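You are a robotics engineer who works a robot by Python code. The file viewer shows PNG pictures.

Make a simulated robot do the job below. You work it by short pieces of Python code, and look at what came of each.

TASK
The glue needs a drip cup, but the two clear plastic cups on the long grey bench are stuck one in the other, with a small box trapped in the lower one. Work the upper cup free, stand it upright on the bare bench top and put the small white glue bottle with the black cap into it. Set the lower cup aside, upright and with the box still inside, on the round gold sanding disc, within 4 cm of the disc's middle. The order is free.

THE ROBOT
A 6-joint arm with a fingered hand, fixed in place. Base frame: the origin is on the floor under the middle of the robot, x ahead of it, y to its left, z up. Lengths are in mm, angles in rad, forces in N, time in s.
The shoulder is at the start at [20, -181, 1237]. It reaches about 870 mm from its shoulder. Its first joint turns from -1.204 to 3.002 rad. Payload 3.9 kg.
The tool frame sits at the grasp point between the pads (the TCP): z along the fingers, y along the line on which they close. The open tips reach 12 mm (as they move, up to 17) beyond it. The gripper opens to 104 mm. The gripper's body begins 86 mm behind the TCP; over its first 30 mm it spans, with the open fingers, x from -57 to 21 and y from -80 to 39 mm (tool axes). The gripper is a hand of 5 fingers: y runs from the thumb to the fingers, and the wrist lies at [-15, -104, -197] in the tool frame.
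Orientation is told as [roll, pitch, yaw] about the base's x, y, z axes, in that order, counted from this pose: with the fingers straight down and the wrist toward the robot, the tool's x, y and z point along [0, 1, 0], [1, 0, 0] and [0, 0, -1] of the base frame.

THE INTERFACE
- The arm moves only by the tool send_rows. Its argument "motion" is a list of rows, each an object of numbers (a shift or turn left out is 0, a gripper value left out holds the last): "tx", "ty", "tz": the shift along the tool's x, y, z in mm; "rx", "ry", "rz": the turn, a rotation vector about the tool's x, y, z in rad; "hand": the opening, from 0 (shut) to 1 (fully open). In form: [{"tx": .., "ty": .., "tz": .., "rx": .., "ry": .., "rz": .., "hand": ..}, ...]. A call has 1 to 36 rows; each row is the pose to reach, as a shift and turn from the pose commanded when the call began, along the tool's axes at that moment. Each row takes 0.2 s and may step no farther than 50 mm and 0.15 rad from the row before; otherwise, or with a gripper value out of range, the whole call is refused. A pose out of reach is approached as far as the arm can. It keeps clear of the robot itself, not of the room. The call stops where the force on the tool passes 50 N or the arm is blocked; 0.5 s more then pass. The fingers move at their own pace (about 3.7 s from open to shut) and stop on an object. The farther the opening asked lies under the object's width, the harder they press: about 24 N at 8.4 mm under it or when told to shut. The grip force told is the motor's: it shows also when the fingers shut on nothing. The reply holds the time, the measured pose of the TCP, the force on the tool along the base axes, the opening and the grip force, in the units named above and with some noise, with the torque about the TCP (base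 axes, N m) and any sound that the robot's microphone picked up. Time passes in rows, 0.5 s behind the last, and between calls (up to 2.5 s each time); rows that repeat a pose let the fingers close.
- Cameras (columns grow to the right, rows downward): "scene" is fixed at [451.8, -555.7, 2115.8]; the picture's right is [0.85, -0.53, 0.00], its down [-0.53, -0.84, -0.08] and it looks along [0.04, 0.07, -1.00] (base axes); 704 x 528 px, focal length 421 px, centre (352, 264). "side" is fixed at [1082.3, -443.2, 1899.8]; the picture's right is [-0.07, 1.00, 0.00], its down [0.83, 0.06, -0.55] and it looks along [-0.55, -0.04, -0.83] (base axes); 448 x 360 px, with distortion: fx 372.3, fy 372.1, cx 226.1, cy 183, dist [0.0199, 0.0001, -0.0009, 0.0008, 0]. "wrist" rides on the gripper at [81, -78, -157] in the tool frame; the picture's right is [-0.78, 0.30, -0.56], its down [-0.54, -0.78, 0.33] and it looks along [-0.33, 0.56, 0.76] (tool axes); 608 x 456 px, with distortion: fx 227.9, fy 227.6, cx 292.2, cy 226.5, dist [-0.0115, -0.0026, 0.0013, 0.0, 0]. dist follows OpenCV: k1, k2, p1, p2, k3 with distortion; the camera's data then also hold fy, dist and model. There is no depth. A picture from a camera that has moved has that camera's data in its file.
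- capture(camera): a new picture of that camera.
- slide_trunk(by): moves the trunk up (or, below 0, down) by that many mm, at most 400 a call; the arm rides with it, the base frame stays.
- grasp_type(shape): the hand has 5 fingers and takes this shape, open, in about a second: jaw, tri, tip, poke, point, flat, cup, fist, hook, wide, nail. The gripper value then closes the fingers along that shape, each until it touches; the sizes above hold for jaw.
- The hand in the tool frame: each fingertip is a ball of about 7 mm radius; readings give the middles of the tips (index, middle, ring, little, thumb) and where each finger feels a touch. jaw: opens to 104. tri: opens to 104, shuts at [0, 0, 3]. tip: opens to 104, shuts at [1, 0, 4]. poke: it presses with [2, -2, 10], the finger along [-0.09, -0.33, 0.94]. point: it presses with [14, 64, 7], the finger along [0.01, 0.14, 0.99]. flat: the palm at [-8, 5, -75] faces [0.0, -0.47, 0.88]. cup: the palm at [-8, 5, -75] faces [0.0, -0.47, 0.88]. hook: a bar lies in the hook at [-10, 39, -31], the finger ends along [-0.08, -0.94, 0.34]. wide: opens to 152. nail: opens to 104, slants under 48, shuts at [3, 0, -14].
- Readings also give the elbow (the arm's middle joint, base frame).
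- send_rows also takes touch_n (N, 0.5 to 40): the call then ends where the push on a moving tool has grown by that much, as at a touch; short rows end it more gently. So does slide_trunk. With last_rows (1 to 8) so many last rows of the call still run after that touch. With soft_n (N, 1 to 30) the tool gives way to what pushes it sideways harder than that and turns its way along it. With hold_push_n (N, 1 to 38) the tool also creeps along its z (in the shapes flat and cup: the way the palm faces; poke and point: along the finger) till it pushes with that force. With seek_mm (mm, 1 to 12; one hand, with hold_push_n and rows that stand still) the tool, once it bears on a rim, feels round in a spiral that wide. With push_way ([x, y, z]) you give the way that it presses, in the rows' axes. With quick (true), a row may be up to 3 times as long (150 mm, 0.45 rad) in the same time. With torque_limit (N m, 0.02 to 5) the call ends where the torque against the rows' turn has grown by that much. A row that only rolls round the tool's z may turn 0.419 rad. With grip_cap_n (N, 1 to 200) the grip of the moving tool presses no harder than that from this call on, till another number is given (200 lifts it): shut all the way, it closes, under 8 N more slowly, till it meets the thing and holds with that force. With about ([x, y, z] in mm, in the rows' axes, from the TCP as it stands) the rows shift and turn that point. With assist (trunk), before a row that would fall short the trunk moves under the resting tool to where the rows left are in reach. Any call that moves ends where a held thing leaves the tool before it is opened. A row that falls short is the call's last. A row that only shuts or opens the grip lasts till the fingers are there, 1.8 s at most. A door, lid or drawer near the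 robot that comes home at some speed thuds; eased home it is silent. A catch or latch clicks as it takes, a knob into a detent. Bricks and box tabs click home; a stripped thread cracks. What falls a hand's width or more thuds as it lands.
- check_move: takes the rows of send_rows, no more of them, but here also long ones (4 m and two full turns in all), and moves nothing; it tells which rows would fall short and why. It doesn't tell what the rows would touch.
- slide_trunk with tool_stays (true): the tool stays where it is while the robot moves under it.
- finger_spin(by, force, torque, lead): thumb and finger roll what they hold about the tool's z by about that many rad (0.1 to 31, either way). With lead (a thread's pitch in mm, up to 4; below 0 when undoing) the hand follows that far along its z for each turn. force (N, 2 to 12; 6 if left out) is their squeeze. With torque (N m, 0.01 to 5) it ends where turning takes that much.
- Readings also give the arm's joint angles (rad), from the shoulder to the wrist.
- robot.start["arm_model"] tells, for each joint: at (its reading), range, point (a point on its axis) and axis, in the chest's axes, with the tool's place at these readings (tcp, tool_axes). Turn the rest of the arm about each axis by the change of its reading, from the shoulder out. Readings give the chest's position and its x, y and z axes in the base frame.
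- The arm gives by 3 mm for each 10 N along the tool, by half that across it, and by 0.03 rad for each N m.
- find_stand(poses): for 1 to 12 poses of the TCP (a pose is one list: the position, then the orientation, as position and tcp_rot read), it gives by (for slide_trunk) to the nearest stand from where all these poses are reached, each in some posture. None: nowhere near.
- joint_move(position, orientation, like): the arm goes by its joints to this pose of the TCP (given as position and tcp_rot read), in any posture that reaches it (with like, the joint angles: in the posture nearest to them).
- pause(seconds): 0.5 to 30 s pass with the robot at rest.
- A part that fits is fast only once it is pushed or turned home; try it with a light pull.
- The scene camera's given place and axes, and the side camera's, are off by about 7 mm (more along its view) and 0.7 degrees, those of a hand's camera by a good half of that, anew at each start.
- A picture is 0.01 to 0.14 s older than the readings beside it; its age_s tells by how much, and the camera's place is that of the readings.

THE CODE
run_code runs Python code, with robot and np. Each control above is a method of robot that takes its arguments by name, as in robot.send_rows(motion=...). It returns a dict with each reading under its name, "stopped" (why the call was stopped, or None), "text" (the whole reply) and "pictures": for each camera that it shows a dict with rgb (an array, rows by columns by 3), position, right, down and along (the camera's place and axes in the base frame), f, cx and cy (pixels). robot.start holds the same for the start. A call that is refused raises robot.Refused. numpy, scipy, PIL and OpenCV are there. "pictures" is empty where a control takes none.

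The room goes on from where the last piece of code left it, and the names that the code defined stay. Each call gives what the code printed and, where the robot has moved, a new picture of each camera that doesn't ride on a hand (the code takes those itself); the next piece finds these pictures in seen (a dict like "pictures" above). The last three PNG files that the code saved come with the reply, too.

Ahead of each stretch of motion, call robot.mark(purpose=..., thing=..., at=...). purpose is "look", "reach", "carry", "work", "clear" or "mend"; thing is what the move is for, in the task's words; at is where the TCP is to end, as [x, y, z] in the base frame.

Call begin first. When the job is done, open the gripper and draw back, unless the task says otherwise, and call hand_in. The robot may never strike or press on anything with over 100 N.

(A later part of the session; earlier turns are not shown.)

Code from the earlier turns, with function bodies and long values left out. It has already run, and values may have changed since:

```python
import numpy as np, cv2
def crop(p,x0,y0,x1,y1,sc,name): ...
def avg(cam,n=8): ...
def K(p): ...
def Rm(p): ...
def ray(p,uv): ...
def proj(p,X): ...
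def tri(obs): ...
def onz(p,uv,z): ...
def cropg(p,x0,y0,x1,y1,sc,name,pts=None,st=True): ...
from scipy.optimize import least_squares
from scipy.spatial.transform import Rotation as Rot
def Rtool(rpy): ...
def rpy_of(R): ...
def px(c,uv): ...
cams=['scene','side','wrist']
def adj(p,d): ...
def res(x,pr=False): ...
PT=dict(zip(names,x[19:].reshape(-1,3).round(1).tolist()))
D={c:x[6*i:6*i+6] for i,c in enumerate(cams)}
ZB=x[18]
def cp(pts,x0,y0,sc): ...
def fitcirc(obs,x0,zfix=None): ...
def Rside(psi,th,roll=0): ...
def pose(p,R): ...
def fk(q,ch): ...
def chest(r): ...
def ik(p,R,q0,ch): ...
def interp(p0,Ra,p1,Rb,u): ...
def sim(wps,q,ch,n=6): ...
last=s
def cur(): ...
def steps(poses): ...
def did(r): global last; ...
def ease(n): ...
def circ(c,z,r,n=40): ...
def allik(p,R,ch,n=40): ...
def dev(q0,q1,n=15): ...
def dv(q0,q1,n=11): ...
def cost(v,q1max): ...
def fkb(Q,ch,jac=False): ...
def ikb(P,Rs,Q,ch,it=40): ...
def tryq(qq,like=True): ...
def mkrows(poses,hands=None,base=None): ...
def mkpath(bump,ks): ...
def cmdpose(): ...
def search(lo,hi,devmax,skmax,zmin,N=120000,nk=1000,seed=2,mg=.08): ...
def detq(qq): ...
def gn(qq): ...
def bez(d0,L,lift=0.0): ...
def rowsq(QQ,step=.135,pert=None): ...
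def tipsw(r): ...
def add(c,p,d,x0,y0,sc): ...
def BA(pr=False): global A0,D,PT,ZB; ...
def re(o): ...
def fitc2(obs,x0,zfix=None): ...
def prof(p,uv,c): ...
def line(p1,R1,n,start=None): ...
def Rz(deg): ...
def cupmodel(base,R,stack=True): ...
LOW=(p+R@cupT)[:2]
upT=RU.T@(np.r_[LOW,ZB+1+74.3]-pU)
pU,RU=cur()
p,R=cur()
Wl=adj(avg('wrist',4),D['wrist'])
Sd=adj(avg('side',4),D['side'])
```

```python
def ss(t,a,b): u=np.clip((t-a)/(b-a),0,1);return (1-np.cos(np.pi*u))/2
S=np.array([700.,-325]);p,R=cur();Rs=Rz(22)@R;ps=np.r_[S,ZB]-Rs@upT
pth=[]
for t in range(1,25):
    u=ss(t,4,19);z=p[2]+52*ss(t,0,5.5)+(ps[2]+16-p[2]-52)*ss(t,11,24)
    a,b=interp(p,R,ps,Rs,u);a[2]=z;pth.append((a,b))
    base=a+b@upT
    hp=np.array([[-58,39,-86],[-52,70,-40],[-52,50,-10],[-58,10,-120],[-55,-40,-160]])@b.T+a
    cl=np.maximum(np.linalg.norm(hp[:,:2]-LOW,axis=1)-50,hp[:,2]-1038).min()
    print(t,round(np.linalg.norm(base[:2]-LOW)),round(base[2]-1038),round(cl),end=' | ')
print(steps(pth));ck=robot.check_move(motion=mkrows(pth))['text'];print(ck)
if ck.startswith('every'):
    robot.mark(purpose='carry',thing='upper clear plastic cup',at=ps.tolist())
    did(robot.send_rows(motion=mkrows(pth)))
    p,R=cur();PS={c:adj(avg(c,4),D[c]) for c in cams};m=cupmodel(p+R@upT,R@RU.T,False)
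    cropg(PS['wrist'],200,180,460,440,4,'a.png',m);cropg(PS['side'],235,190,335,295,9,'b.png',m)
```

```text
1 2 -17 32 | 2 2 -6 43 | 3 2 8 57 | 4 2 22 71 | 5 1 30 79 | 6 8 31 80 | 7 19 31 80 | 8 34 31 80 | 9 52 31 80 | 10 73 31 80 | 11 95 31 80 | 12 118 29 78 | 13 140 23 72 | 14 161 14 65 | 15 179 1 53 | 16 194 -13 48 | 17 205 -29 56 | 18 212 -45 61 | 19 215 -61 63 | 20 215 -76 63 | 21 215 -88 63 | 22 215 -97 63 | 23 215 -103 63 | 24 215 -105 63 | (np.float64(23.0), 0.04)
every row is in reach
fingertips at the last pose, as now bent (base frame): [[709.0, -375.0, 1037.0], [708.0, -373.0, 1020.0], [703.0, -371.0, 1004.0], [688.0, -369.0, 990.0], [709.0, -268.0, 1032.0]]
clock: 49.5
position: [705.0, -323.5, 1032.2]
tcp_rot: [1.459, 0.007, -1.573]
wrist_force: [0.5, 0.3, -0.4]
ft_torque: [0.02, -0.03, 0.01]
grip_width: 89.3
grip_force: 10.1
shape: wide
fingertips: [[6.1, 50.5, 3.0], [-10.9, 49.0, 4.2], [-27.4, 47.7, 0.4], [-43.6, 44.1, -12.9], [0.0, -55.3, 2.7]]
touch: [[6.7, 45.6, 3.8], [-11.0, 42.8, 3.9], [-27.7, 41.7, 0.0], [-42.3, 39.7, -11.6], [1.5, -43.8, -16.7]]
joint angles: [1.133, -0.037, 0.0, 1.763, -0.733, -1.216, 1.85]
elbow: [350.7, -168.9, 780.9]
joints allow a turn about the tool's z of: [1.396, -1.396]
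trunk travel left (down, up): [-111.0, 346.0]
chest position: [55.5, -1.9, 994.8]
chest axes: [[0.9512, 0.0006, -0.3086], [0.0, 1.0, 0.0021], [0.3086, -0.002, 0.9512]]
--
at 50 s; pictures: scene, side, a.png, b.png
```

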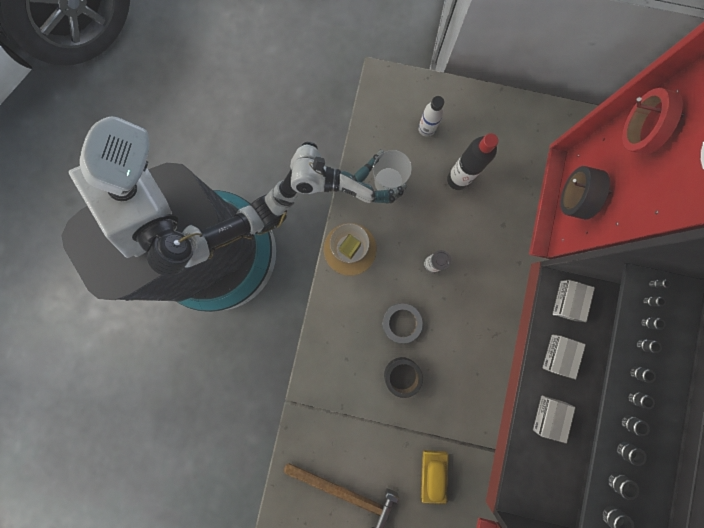

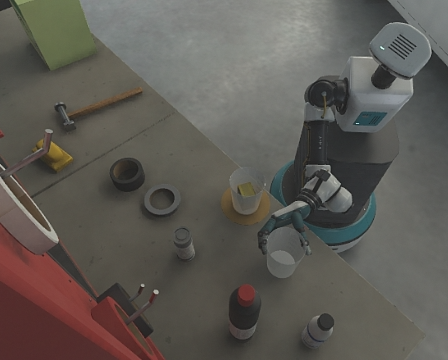

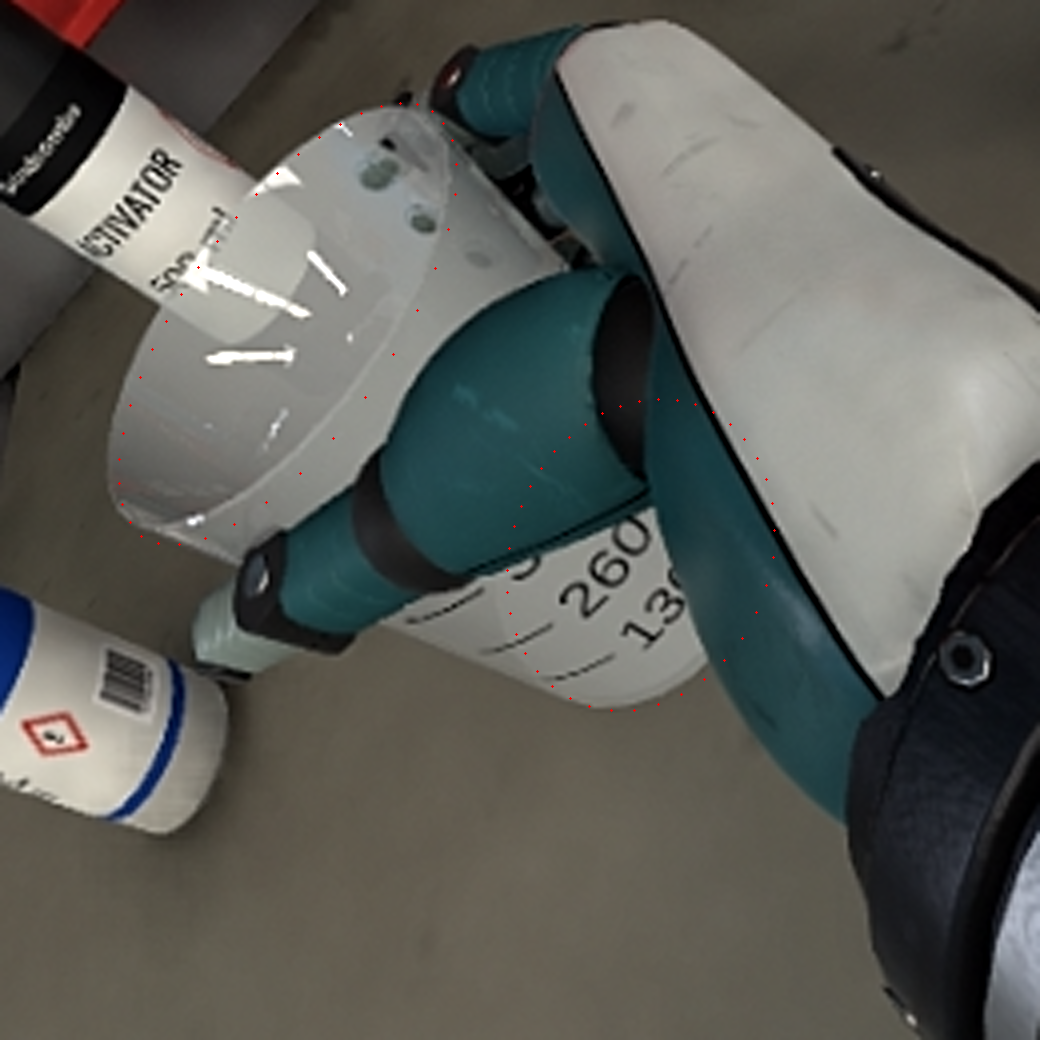

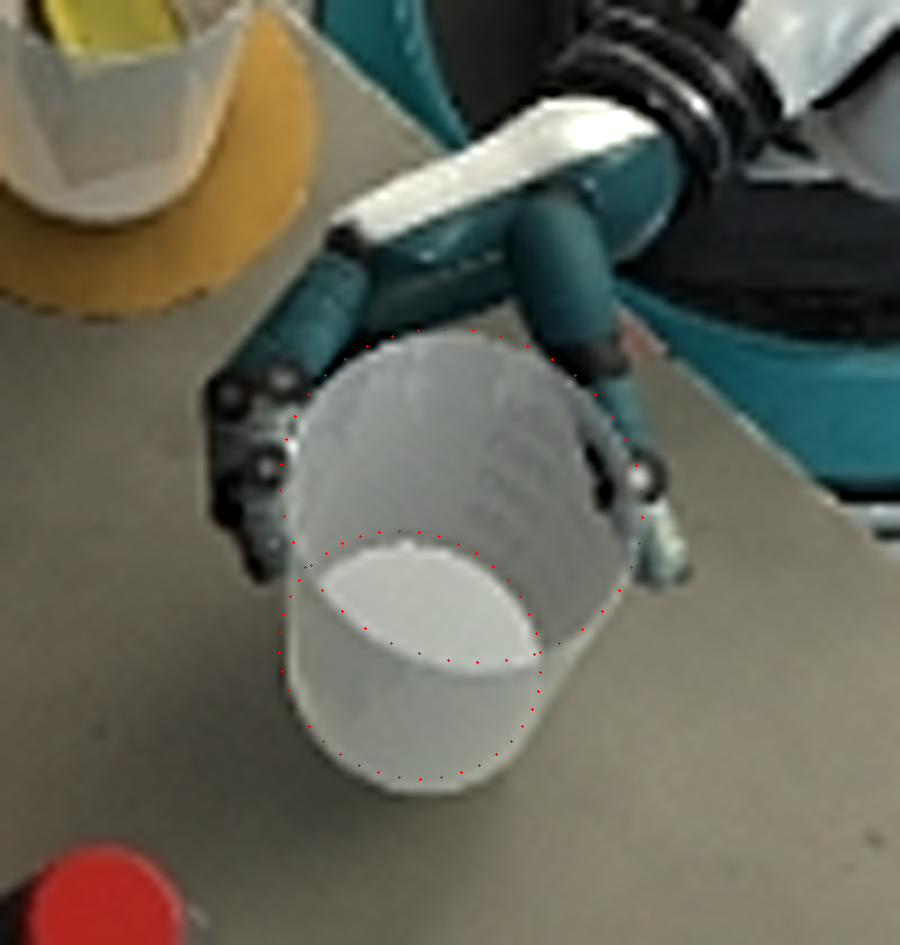

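```python
p,R=cur()
did(robot.send_rows(motion=mkrows([(p+[0,0,-d],R) for d in(3.5,7.5,10.5,12.3,13.8,15.2,16.5,17.8,19,20.2,21.4,22.6)]),touch_n=2.5))
p,R=cur();print(p+R@upT)
if last['stopped']:
    robot.mark(purpose='clear',thing='upper clear plastic cup',at=(p+[0,0,90]).tolist())
    did(robot.send_rows(motion=[{'hand':.82}]))
    PS={c:adj(avg(c,4),D[c]) for c in cams};m=cupmodel(np.r_[S,ZB],np.eye(3),False)
    cropg(PS['wrist'],200,180,460,440,4,'a.png',m);cropg(PS['side'],235,190,335,295,9,'b.png',m)
```

```text
clock: 51.7
position: [705.7, -323.8, 1015.8]
tcp_rot: [1.459, 0.005, -1.575]
wrist_force: [0.5, -0.9, 2.4]
ft_torque: [-0.08, 0.02, 0.01]
grip_width: 89.3
grip_force: 10.5
shape: wide
fingertips: [[6.1, 50.5, 3.0], [-10.9, 49.0, 4.2], [-26.6, 47.4, -0.5], [-43.6, 44.1, -12.9], [-0.1, -56.7, 1.5]]
touch: [[7.2, 44.8, 3.6], [-11.0, 42.6, 4.4], [-26.6, 41.7, 0.9], [-42.1, 40.1, -11.8], [2.3, -43.8, -16.9]]
joint angles: [1.094, -0.035, 0.0, 1.765, -0.74, -1.189, 1.874]
elbow: [345.3, -170.5, 770.2]
joints allow a turn about the tool's z of: [1.396, -1.396]
trunk travel left (down, up): [-111.0, 346.0]
chest position: [55.2, -1.9, 994.8]
chest axes: [[0.9513, 0.0006, -0.3084], [0.0, 1.0, 0.002], [0.3084, -0.0019, 0.9513]]
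stopped in row 9: the force on the tool changed by as much as was asked; the commanded pose now lies on the row's line, as far along as the tool got
--
[ 700.62889499 -322.95961677  915.99308228]
clock: 53.3
position: [705.9, -323.3, 1015.7]
tcp_rot: [1.458, 0.007, -1.574]
wrist_force: [-0.6, -0.4, 0.4]
mean force: [-0.02, -0.22, 0.32]
ft_torque: [0.0, -0.03, 0.01]
grip_width: 124.1
grip_force: 0.0
shape: wide
fingertips: [[5.9, 69.3, -3.1], [-11.1, 68.7, -2.2], [-26.8, 70.1, -5.9], [-42.5, 64.4, -24.5], [2.2, -71.0, -3.9]]
joint angles: [1.094, -0.037, 0.0, 1.765, -0.74, -1.189, 1.876]
elbow: [344.4, -171.6, 772.3]
joints allow a turn about the tool's z of: [1.396, -1.396]
trunk travel left (down, up): [-111.0, 346.0]
chest position: [55.4, -1.9, 994.8]
chest axes: [[0.9512, 0.0006, -0.3085], [0.0, 1.0, 0.002], [0.3085, -0.0019, 0.9512]]
--
at 53 s; pictures: scene, side, a.png, b.png
```

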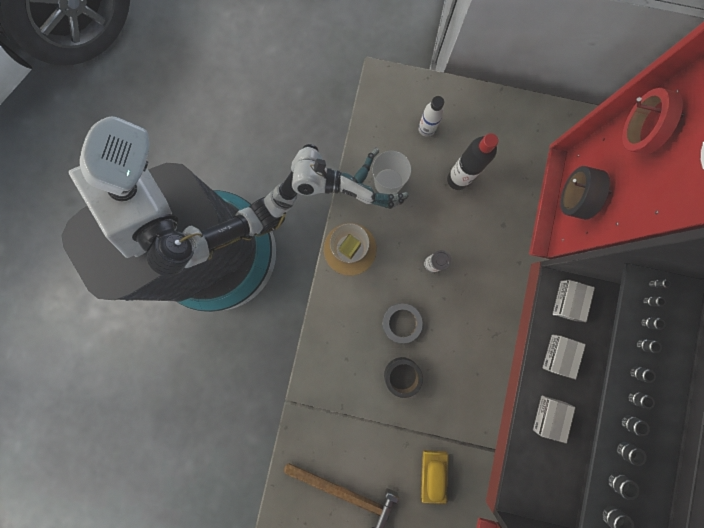

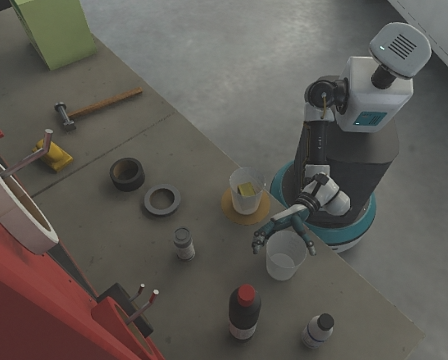

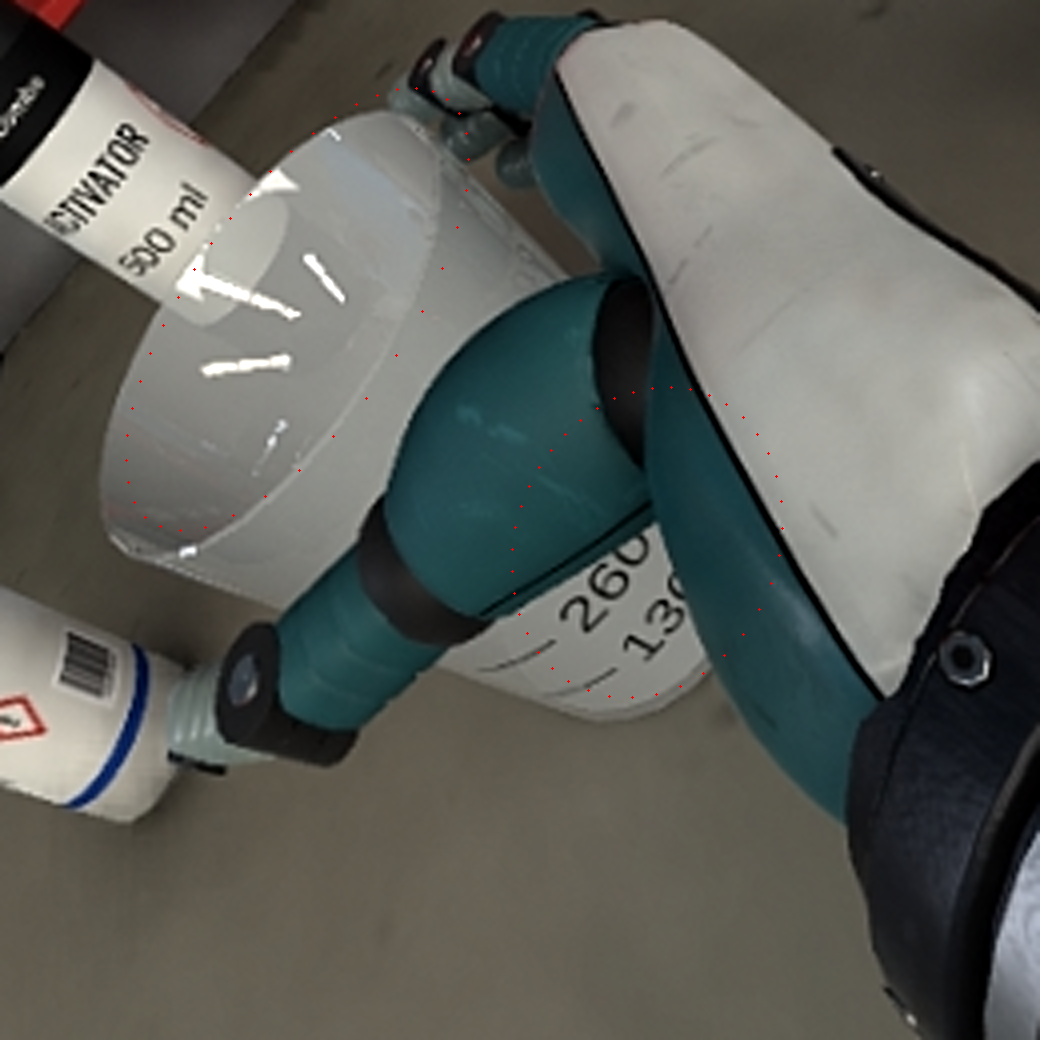

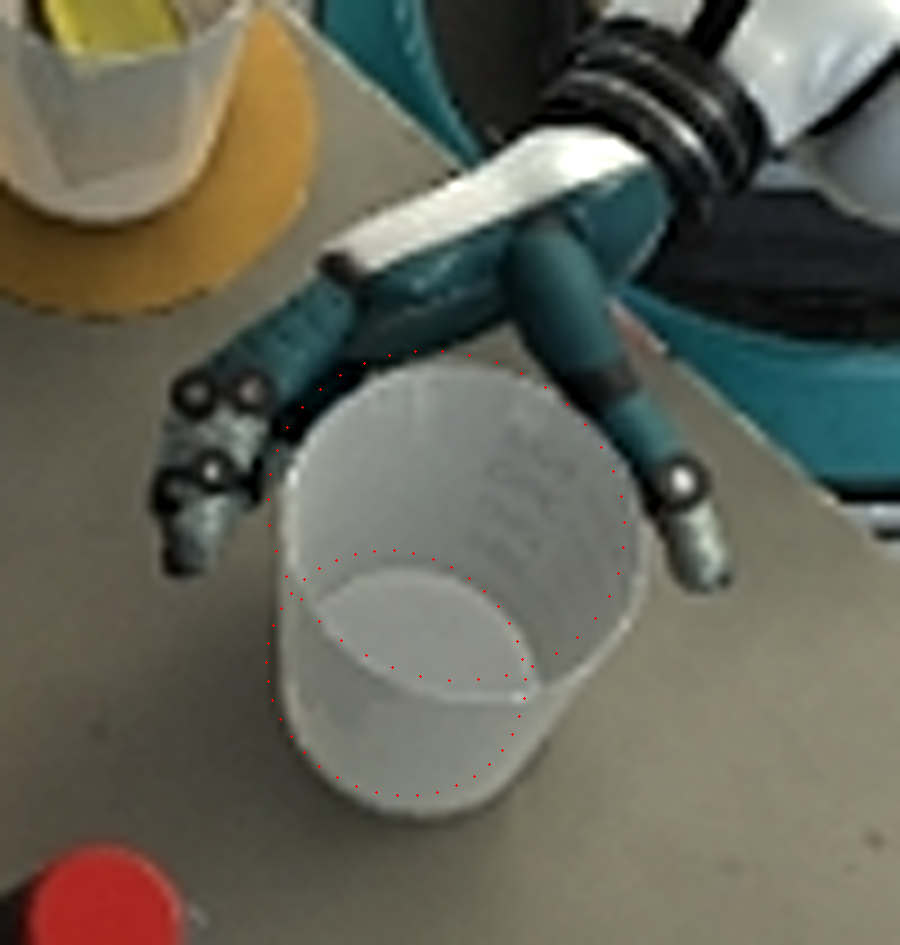

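```python
fc=fitc2([(PS['wrist'],cp([(375,111),(300,140),(160,307),(110,420),(100,490),(120,545),(187,552),(290,480),(385,365),(435,220),(430,135)],200,180,4)),(PS['side'],cp([(290,480),(330,405),(440,362),(560,395),(648,540),(625,620),(520,696),(400,685),(305,590)],235,190,9))],[705,-319,1036,49.3]);print(fc)
S=fc[0][:2];ZR=fc[0][2]
GT=np.array(PT['glue']);GL=GT[:2]
RGl=Rside(23,30);hG=Rside(23,0)[:,2]
pgl=np.r_[GL,1073]-1*hG;ppre=pgl-75*hG+[0,0,22]
p,R=cur();pth=[];hs=[]
HP=np.array([[-58,39,-86],[-52,80,-45],[-52,72,-25],[-58,10,-120],[-55,-40,-160],[-58,-20,-90],[-58,10,-65],[-58,-60,-120],[-36,75,-5],[-10,-80,-10]])
for t in range(1,18):
    u=ss(t,5,17);a,b=interp(p,R,ppre,RGl,u);a[2]=p[2]+100*ss(t,.5,8)+(ppre[2]-p[2]-100)*ss(t,10,17);a[0]-=6*ss(t,0,2)*(1-u)
    pth.append((a,b));hs.append(.93 if t<8 else .68)
    hp=HP@b.T+a;print(t,round(np.maximum(np.linalg.norm(hp[:,:2]-S,axis=1)-50,hp[:,2]-1037).min()),end=' | ')
print(steps(pth));ck=robot.check_move(motion=mkrows(pth+[(pgl,RGl)]))['text'];print(ck)
if ck.startswith('every'):
    robot.mark(purpose='reach',thing='small white glue bottle with the black cap',at=pgl.tolist())
    did(robot.send_rows(motion=mkrows(pth,hands=hs)))
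    did(robot.grasp_type(shape='tri'))
    r7=last;P7={c:avg(c,4) for c in cams};W7=adj(P7['wrist'],D['wrist'])
    def gluem(c,zt): return np.r_[circ(c,zt,15.2,16),circ(c,zt-19,15.2,16),circ(c,zt-51,25,20),circ(c,zt-168,25,20)]
    cropg(W7,0,0,608,456,2,'a.png',np.r_[gluem(GL,GT[2]),cupmodel(np.r_[S,ZB],np.eye(3),False)])
```

```text
(array([ 704.6, -320. , 1037.2,   49.8]), np.float64(0.52))
1 24 | 2 27 | 3 27 | 4 27 | 5 27 | 6 25 | 7 26 | 8 32 | 9 34 | 10 36 | 11 37 | 12 37 | 13 34 | 14 39 | 15 42 | 16 41 | 17 40 | (np.float64(20.7), 0.074)
every row is in reach
fingertips at the last pose, as now bent (base frame): [[911.0, -312.0, 1082.0], [904.0, -315.0, 1066.0], [894.0, -320.0, 1054.0], [870.0, -324.0, 1049.0], [853.0, -185.0, 1077.0]]
clock: 57.0
position: [815.3, -278.4, 1096.4]
tcp_rot: [1.051, -0.009, -1.166]
wrist_force: [-0.4, 0.0, 0.7]
ft_torque: [-0.02, 0.03, 0.0]
grip_width: 104.8
grip_force: 0.1
shape: wide
fingertips: [[5.1, 59.8, 3.1], [-10.3, 58.7, 4.2], [-27.1, 58.9, 0.0], [-43.3, 56.9, -19.4], [-0.4, -58.8, 1.8]]
joint angles: [1.672, 0.017, 0.0, 1.164, -0.278, -1.377, 1.408]
elbow: [417.3, -185.5, 943.8]
joints allow a turn about the tool's z of: [0.873, -2.269]
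trunk travel left (down, up): [-111.0, 346.0]
chest position: [55.6, -2.1, 995.2]
chest axes: [[0.951, 0.0007, -0.3092], [0.0, 1.0, 0.0021], [0.3092, -0.002, 0.951]]
--
clock: 57.9
position: [815.4, -278.2, 1096.6]
tcp_rot: [1.053, -0.008, -1.168]
wrist_force: [-0.6, 0.4, -0.6]
ft_torque: [-0.02, -0.01, -0.01]
grip_width: 96.6
grip_force: 0.0
shape: tri
fingertips: [[8.6, 58.0, 3.5], [-9.5, 59.0, 4.3], [-25.4, -6.7, -49.9], [-36.0, -8.5, -55.7], [-0.4, -58.8, 1.8]]
joint angles: [1.672, 0.016, 0.0, 1.162, -0.279, -1.375, 1.41]
elbow: [417.3, -185.5, 943.8]
trunk travel left (down, up): [-111.0, 346.0]
chest position: [55.5, -2.1, 995.3]
chest axes: [[0.951, 0.0007, -0.3091], [0.0, 1.0, 0.0021], [0.3091, -0.002, 0.951]]
--
at 60 s; pictures: scene, side, a.png
```

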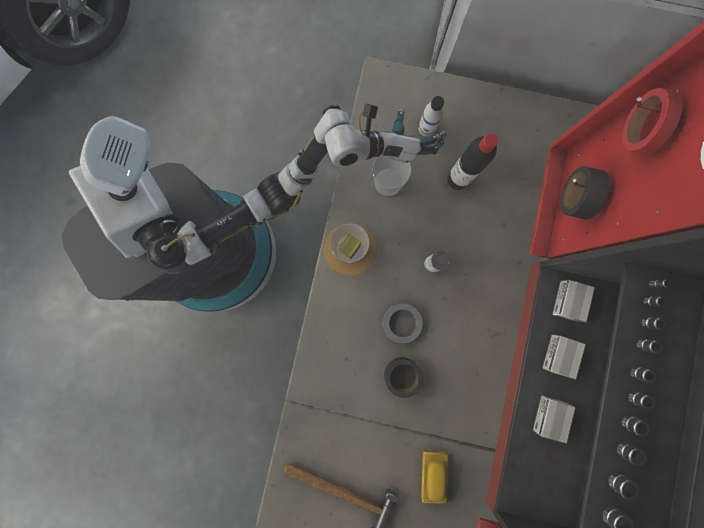

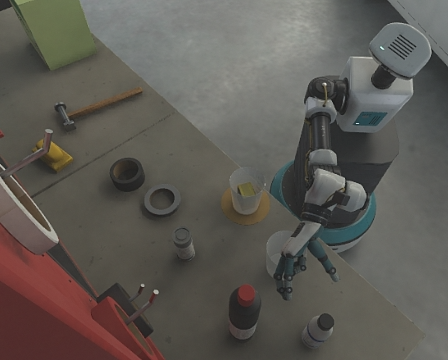

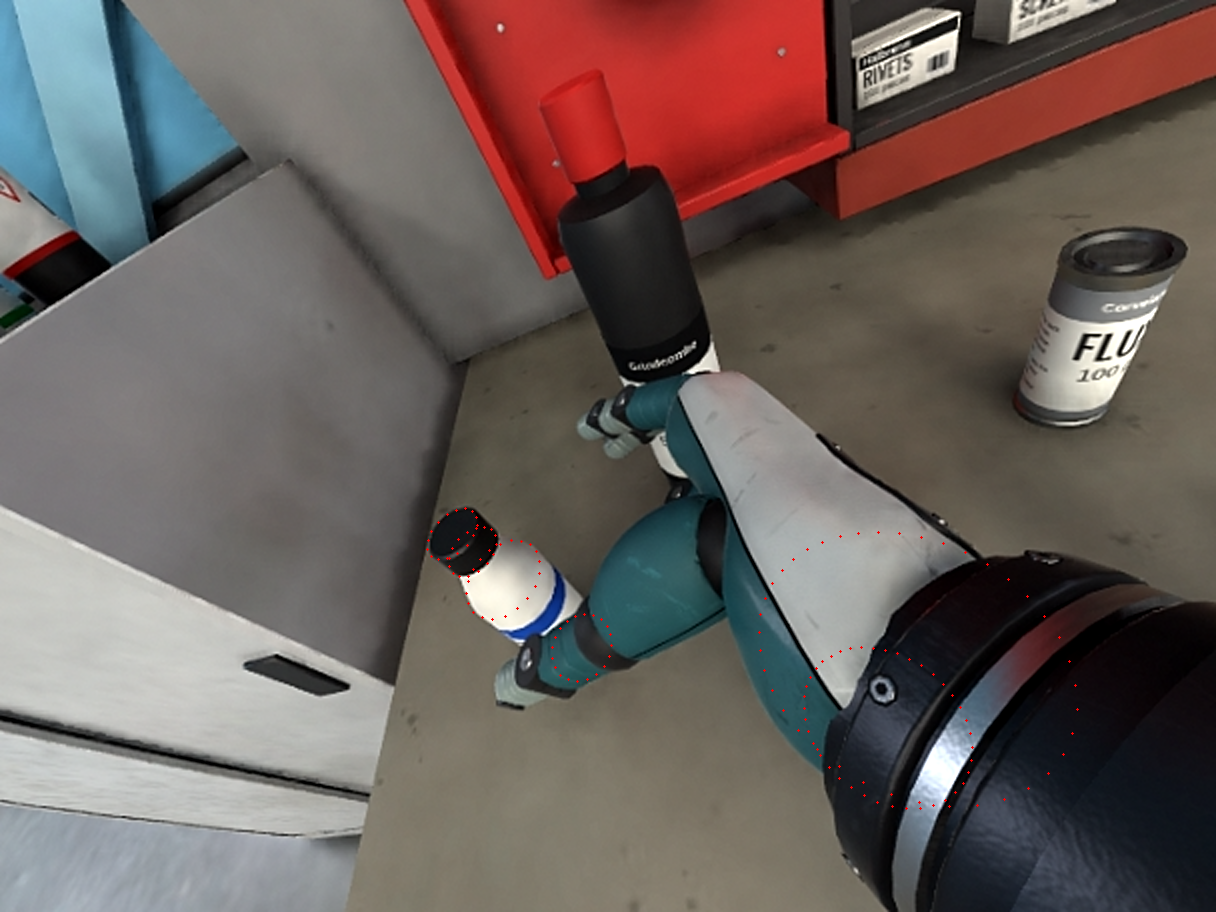

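```python
pgl=np.r_[GL,1073.5]-2*hG
pth=line(pgl,RGl,8)
did(robot.send_rows(motion=mkrows(pth,hands=np.linspace(.93,.55,8))))
Wl=adj(avg('wrist',3),D['wrist']);cropg(Wl,200,170,400,390,5,'a.png',np.r_[gluem(GL,GT[2]),tipsw(last)])
p,R=cur();print(R.T@(np.r_[GL,p[2]]-p),p-pgl)
if np.linalg.norm(p-pgl)<3 and np.linalg.norm(last['wrist_force'])<2.5:
    did(robot.send_rows(motion=[{'hand':.1}],grip_cap_n=12))
    Wl=adj(avg('wrist',3),D['wrist']);cropg(Wl,200,170,400,390,5,'b.png',np.r_[gluem(GL,GT[2]),tipsw(last)])
    Sd=adj(avg('side',3),D['side']);cropg(Sd,260,260,360,360,9,'c.png',gluem(GL,GT[2]))
```

```text
clock: 63.7
position: [882.0, -247.5, 1073.5]
tcp_rot: [1.044, 0.002, -1.166]
wrist_force: [-0.2, -0.1, 0.6]
ft_torque: [0.02, 0.05, -0.01]
grip_width: 60.8
grip_force: 0.1
shape: tri
fingertips: [[8.3, 36.1, 4.4], [-9.1, 36.0, 3.3], [-25.4, -6.6, -55.9], [-36.9, -9.0, -61.5], [0.2, -38.3, 2.9]]
joint angles: [1.817, -0.033, 0.0, 0.696, -0.358, -1.091, 1.546]
elbow: [420.1, -170.3, 990.5]
joints allow a turn about the tool's z of: [0.175, -1.745]
trunk travel left (down, up): [-111.0, 346.0]
chest position: [55.7, -2.0, 995.2]
chest axes: [[0.951, 0.0006, -0.3093], [0.0, 1.0, 0.002], [0.3093, -0.0019, 0.951]]
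--
[1.42208376 1.53601269 2.43892246] [-1.35899029  1.08146226  0.        ]
clock: 65.2
position: [882.4, -247.8, 1073.2]
tcp_rot: [1.045, -0.001, -1.165]
wrist_force: [0.1, 0.0, 0.5]
mean force: [0.16, -0.19, 0.33]
ft_torque: [-0.02, 0.01, 0.0]
grip_width: 27.1
grip_force: 11.8
shape: tri
fingertips: [[8.5, 18.7, 4.0], [-7.9, 19.8, 3.8], [-24.7, -6.8, -59.7], [-36.1, -7.0, -66.0], [-0.7, -22.5, 2.3]]
touch: [[8.4, 13.4, 2.5], [-9.8, 14.9, 4.3], -, -, [0.0, -17.1, 1.5]]
joint angles: [1.819, -0.033, 0.0, 0.693, -0.36, -1.089, 1.546]
elbow: [420.1, -170.3, 990.5]
joints allow a turn about the tool's z of: [0.175, -1.745]
trunk travel left (down, up): [-111.0, 346.0]
chest position: [55.7, -2.1, 995.2]
chest axes: [[0.951, 0.0006, -0.3093], [0.0, 1.0, 0.0021], [0.3093, -0.002, 0.951]]
--
at 65 s; pictures: scene, side, a.png, b.png, c.png
```

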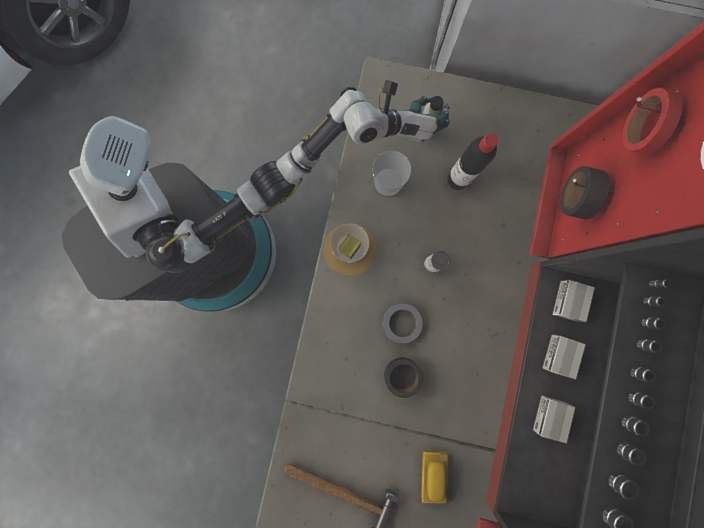

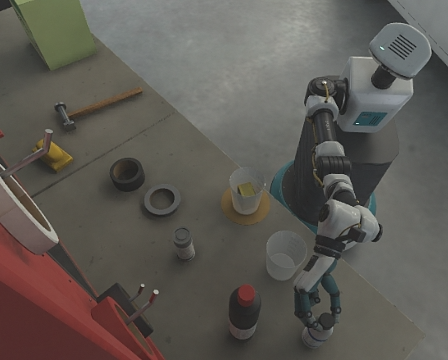

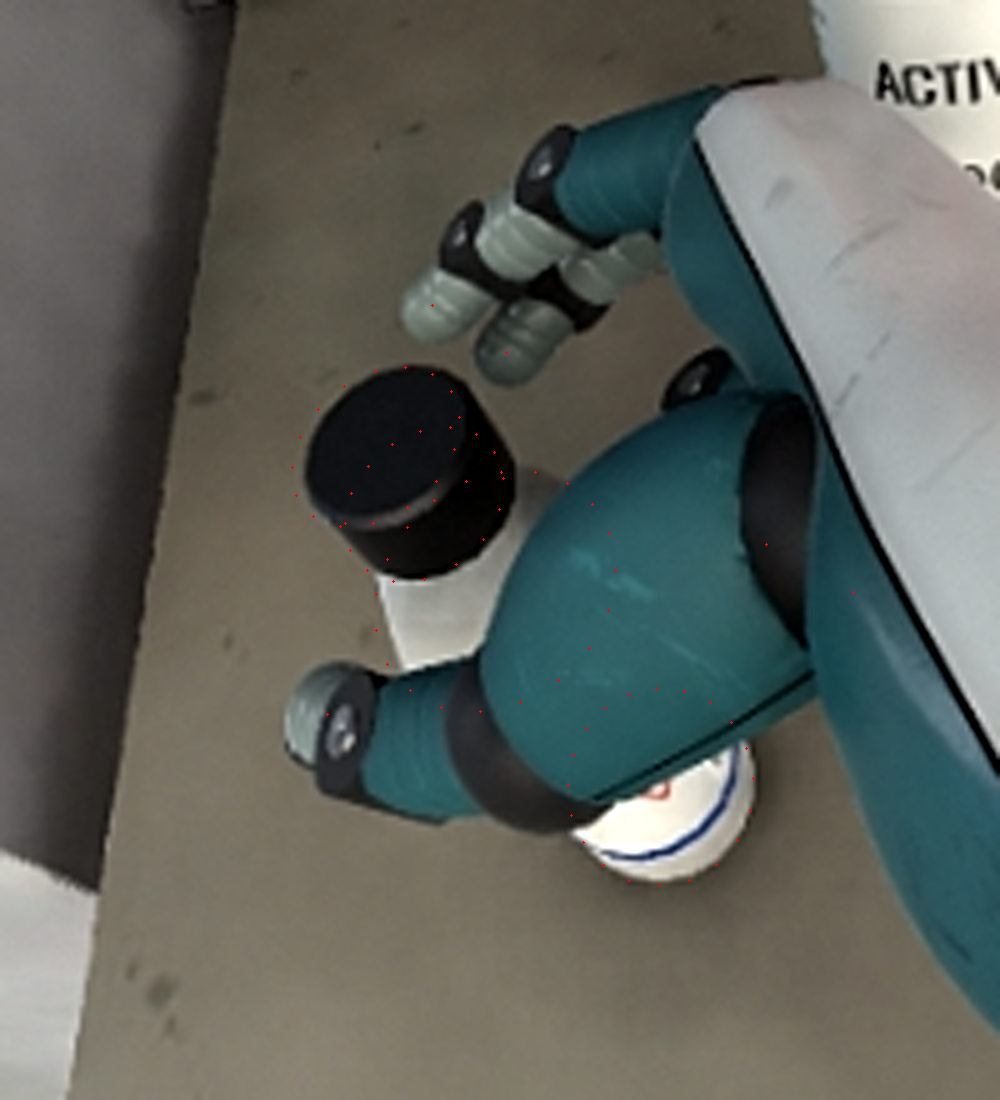

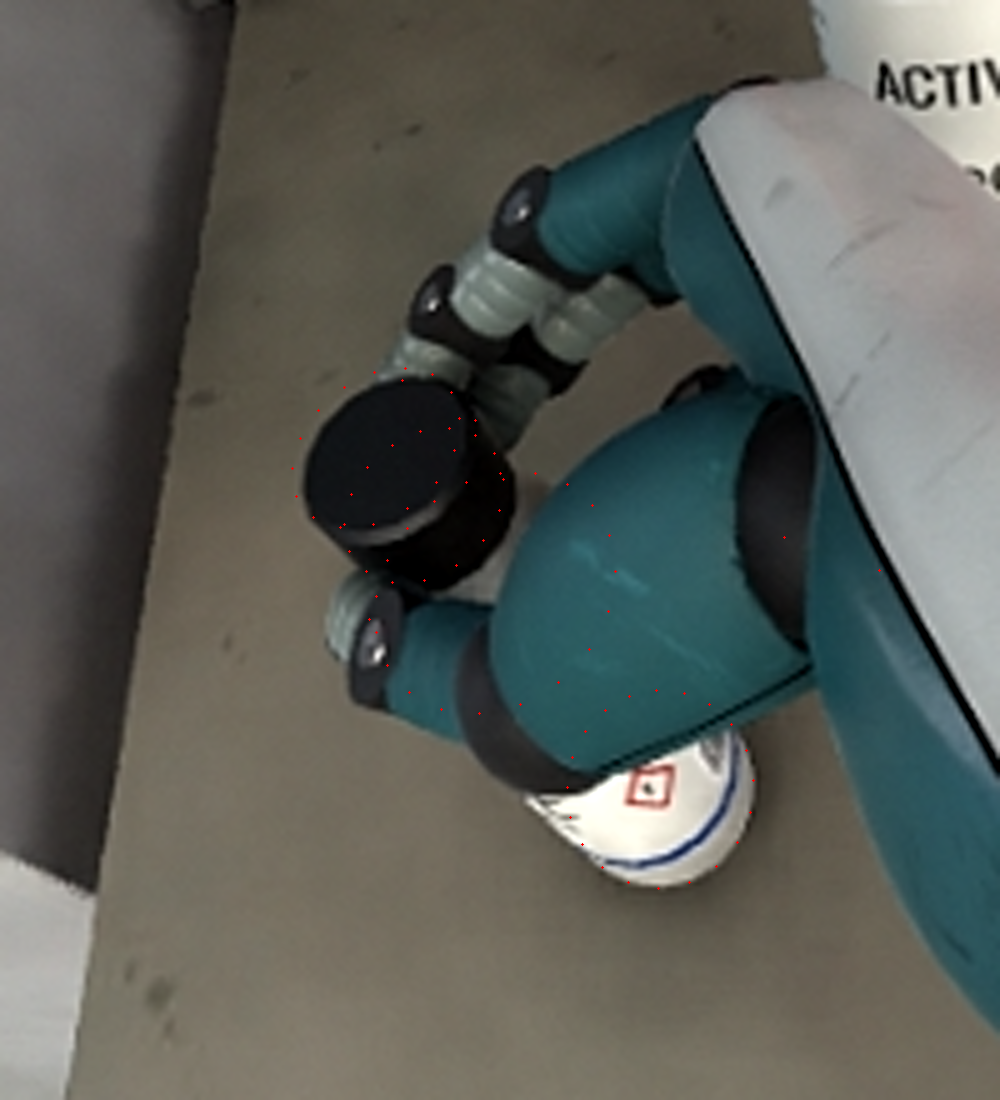

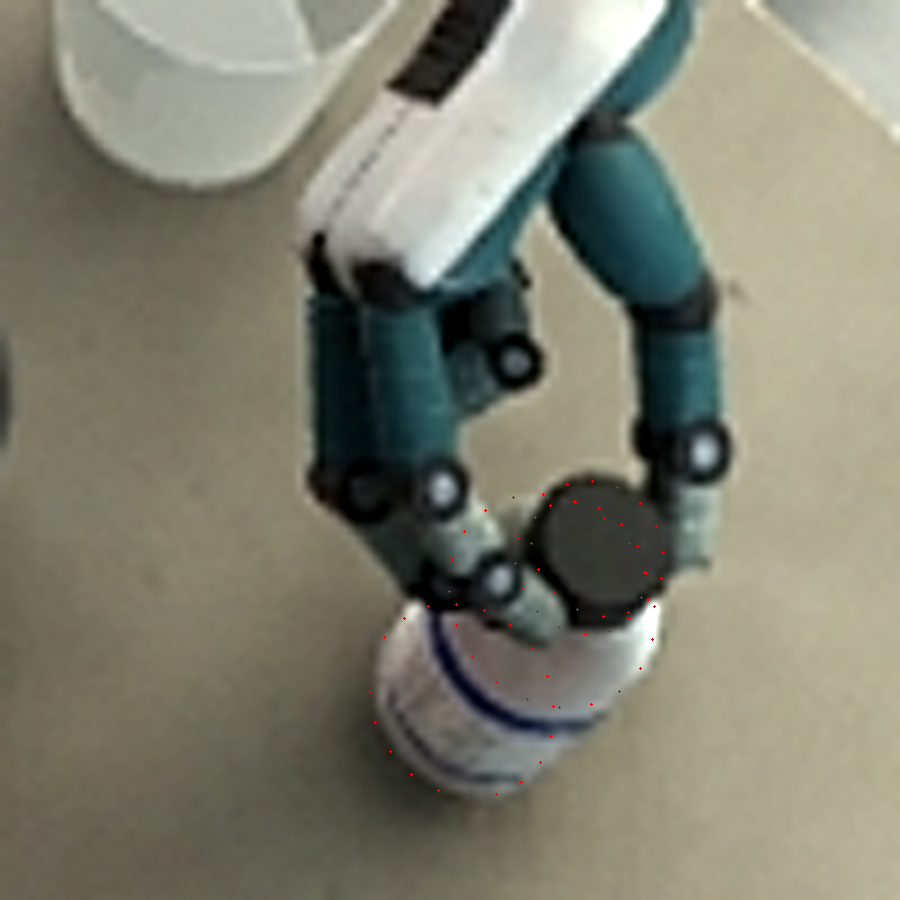

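```python
rgl=last;pB,RB=cur();botT=RB.T@(np.r_[GL,ZB]-pB);print(botT)
Rp=Rz(-11)@RB;pp_=np.r_[S,ZB+3]-Rp@botT
robot.mark(purpose='carry',thing='small white glue bottle with the black cap',at=pp_.tolist())
did(robot.send_rows(motion=mkrows(line(pB+[-3,-1,22],RB,5))))
def glueR(p,R): return gluem([0,0],168)@(R@RB.T).T+p+R@botT
Wl=adj(avg('wrist',3),D['wrist']);cropg(Wl,200,170,400,390,5,'b.png',glueR(*cur()))
Sd=adj(avg('side',3),D['side']);cropg(Sd,260,260,360,360,9,'c.png',glueR(*cur()))
```

```text
[-133.5828566     0.94936465   80.49037499]
clock: 67.0
position: [880.3, -249.4, 1095.9]
tcp_rot: [1.045, 0.001, -1.165]
wrist_force: [0.5, -0.7, -3.0]
ft_torque: [-0.03, -0.01, 0.0]
grip_width: 26.1
grip_force: 12.2
shape: tri
fingertips: [[8.5, 18.7, 4.0], [-7.6, 19.2, 4.1], [-24.2, -3.9, -64.9], [-36.9, -6.3, -69.8], [0.5, -22.5, 2.3]]
touch: [[8.7, 13.3, 1.9], [-9.8, 15.3, 4.2], -, -, [-0.5, -17.1, 1.9]]
joint angles: [1.871, -0.031, 0.0, 0.656, -0.354, -1.105, 1.541]
elbow: [421.3, -172.6, 1008.7]
joints allow a turn about the tool's z of: [0.175, -1.745]
trunk travel left (down, up): [-111.0, 346.0]
chest position: [56.1, -2.1, 995.2]
chest axes: [[0.9508, 0.0006, -0.3097], [0.0, 1.0, 0.0021], [0.3097, -0.002, 0.9508]]
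--
at 67 s; pictures: scene, side, b.png, c.png
```

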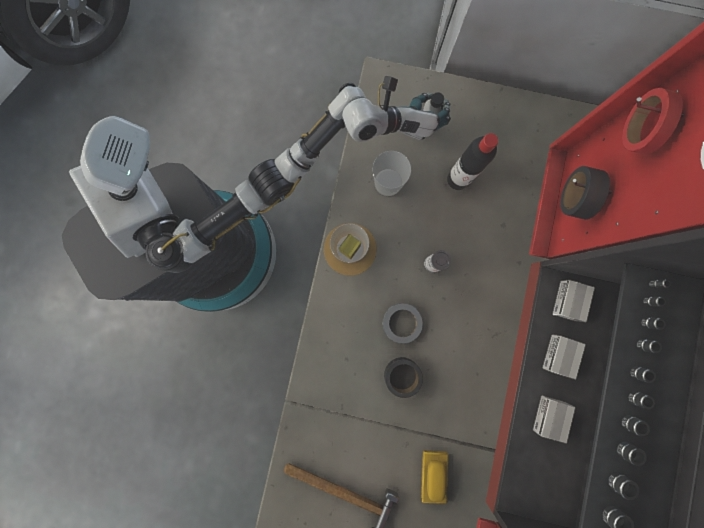

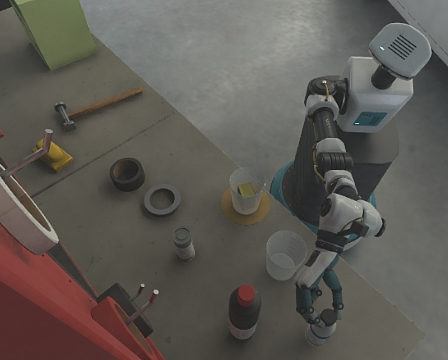

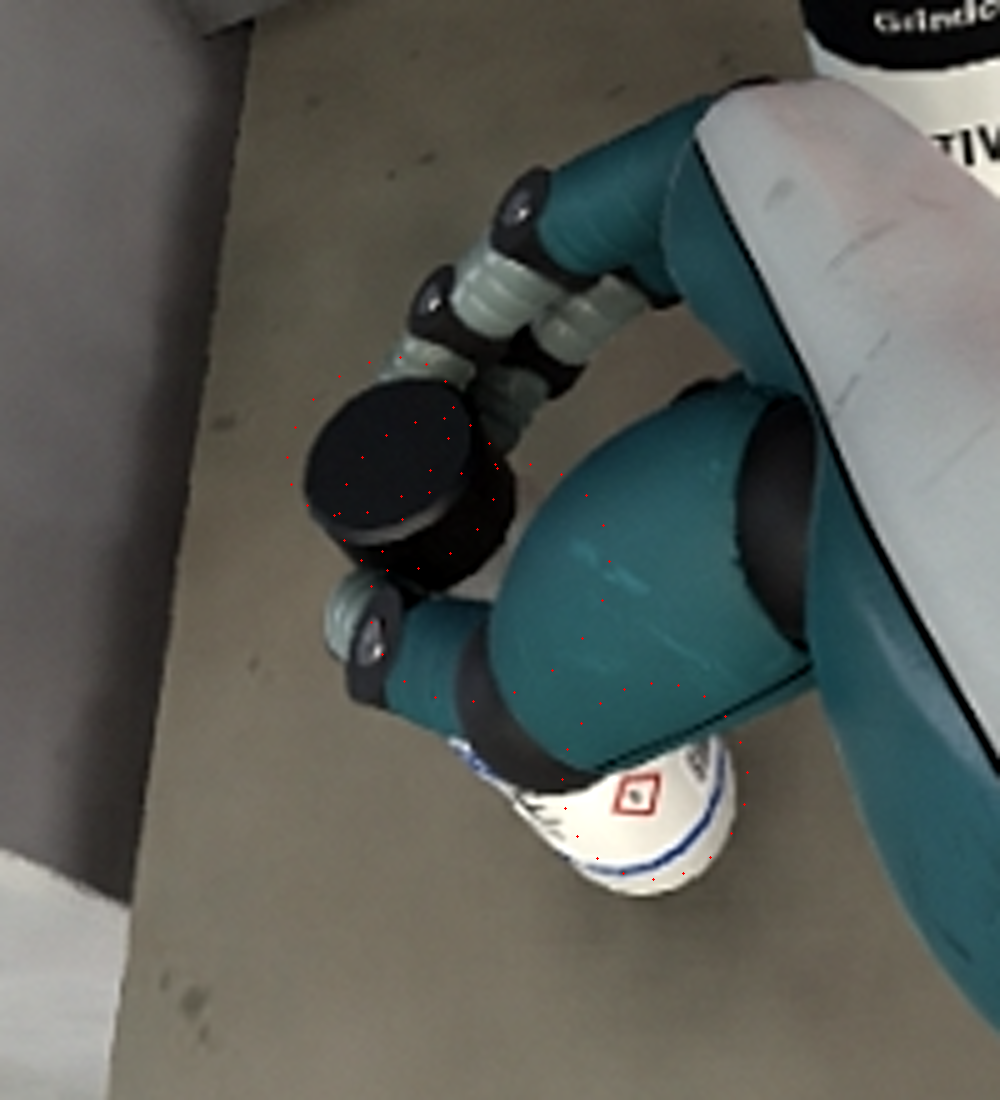

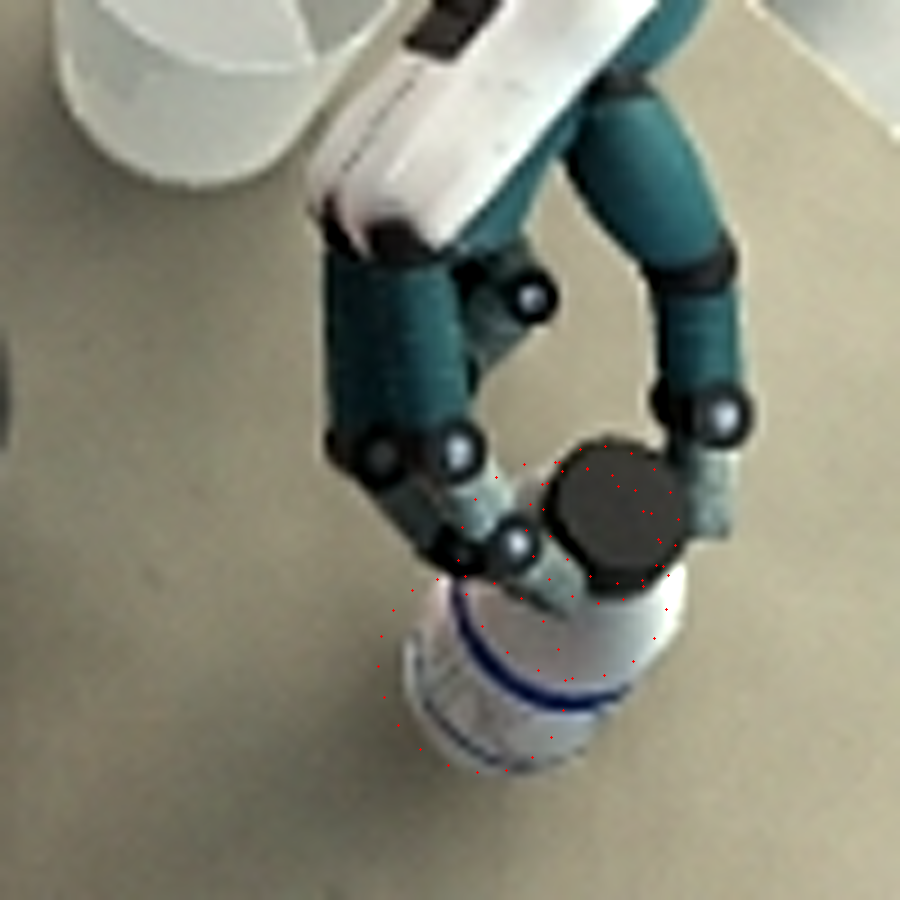

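```python
def fitxy(obs,x0,z,r):
    def f(x):
        o=[]
        for p,l in obs:
            c=proj(p,circ(x,z,r,240));d=np.roll(c,-1,0)-c
            for uv in l:
                t=np.clip(((uv-c)*d).sum(1)/(d*d).sum(1),0,1);e=uv-c-t[:,None]*d;k=np.argmin((e*e).sum(1));o.append((e[k,0]*d[k,1]-e[k,1]*d[k,0])/np.linalg.norm(d[k]))
        return o
    s_=least_squares(f,x0,diff_step=1e-5);return np.r_[s_.x,z],np.std(s_.fun).round(2)
p,R=cur()
bb,e1=fitxy([(Wl,cp([(600,885),(645,895),(690,880),(725,840),(736,795)],200,170,5)),(Sd,cp([(404,670),(425,735),(470,766),(520,772)],260,260,9))],[885,-245],ZB+23,24.3)
tt,e2=fitxy([(Wl,cp([(305,485),(330,420),(415,379),(465,400),(475,450),(440,510),(370,540),(320,520)],200,170,5)),(Sd,cp([(610,438),(548,500),(670,470)],260,260,9))],[883,-248],GT[2]+22,15)
ax=(tt-bb)/np.linalg.norm(tt-bb);print(bb,e1,tt,e2,ax)
botT=R.T@(bb-p);axT=R.T@ax
Rfix=Rot.from_rotvec(np.cross(ax,[0,0,1])).as_matrix()
Rp=Rz(-11)@Rfix@R;RB=Rfix@R;pp_=np.r_[S,ZB+3]-Rp@botT;pov=np.r_[S,1037+18]-Rp@botT
pth=[]
for t in range(1,21):
    u=ss(t,0,20);a,b=interp(p,R,pov,Rp,u);a[2]=p[2]+(pov[2]-p[2])*ss(t,0,11.5);pth.append((a,b));base=a+b@botT
    print(t,round(np.linalg.norm(base[:2]-S)-75),round(base[2]-1037),end=' | ')
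qq=np.array(last['joint angles']);m3=9
for a,b in pth: qq,e=ik(a,b,qq,chest(last));m3=min(m3,qq[3])
print(steps(pth),m3,qq.round(2));ck=robot.check_move(motion=mkrows(pth+[(pp_,Rp)]))['text'];print(ck)
if ck.startswith('every') and m3>.35 and ax[2]>.997:
    did(robot.send_rows(motion=mkrows(pth)))
    PS={c:adj(avg(c,4),D[c]) for c in cams};m=np.r_[glueR(*cur()),cupmodel(np.r_[S,ZB],np.eye(3),False)]
    cropg(PS['wrist'],220,210,440,440,5,'a.png',m);cropg(PS['side'],245,175,345,295,8,'b.png',m);cropg(PS['scene'],355,115,435,205,10,'c.png',m)
```

```text
[ 882.72689444 -243.83312884  940.26366255] 0.22 [ 876.69480904 -248.1583959  1108.1       ] 0.7 [-0.03590519 -0.02574558  0.99902351]
1 118 -95 | 2 114 -88 | 3 108 -79 | 4 100 -66 | 5 90 -51 | 6 79 -35 | 7 66 -20 | 8 52 -6 | 9 37 5 | 10 22 13 | 11 7 17 | 12 -8 18 | 13 -22 18 | 14 -35 18 | 15 -47 18 | 16 -56 18 | 17 -64 18 | 18 -70 18 | 19 -74 18 | 20 -75 18 | (np.float64(19.8), 0.015) 0.6710698343820588 [ 1.89  0.05  0.    1.27 -0.43 -1.75  1.33]
every row is in reach
fingertips at the last pose, as now bent (base frame): [[718.0, -338.0, 1080.0], [709.0, -341.0, 1066.0], [639.0, -332.0, 1089.0], [628.0, -332.0, 1081.0], [704.0, -300.0, 1073.0]]
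clock: 71.5
position: [706.9, -320.8, 1209.0]
tcp_rot: [1.002, -0.002, -1.355]
wrist_force: [-0.7, -0.1, -2.2]
ft_torque: [-0.01, -0.03, -0.02]
grip_width: 25.7
grip_force: 12.0
shape: tri
fingertips: [[8.5, 18.7, 4.0], [-9.2, 19.3, 4.0], [-24.2, -3.9, -64.9], [-36.9, -6.3, -69.8], [-1.6, -22.0, 2.9]]
touch: [[6.9, 13.4, 2.0], [-9.6, 14.9, 4.0], -, -, [-0.5, -16.8, 1.5]]
joint angles: [1.892, 0.038, 0.0, 1.271, -0.436, -1.749, 1.335]
elbow: [418.4, -195.9, 1017.7]
joints allow a turn about the tool's z of: [1.047, -2.967]
trunk travel left (down, up): [-111.0, 346.0]
chest position: [55.5, -2.3, 995.2]
chest axes: [[0.951, 0.0007, -0.3092], [0.0, 1.0, 0.0024], [0.3092, -0.0022, 0.951]]
--
at 71 s; pictures: scene, side, a.png, b.png, c.png
```

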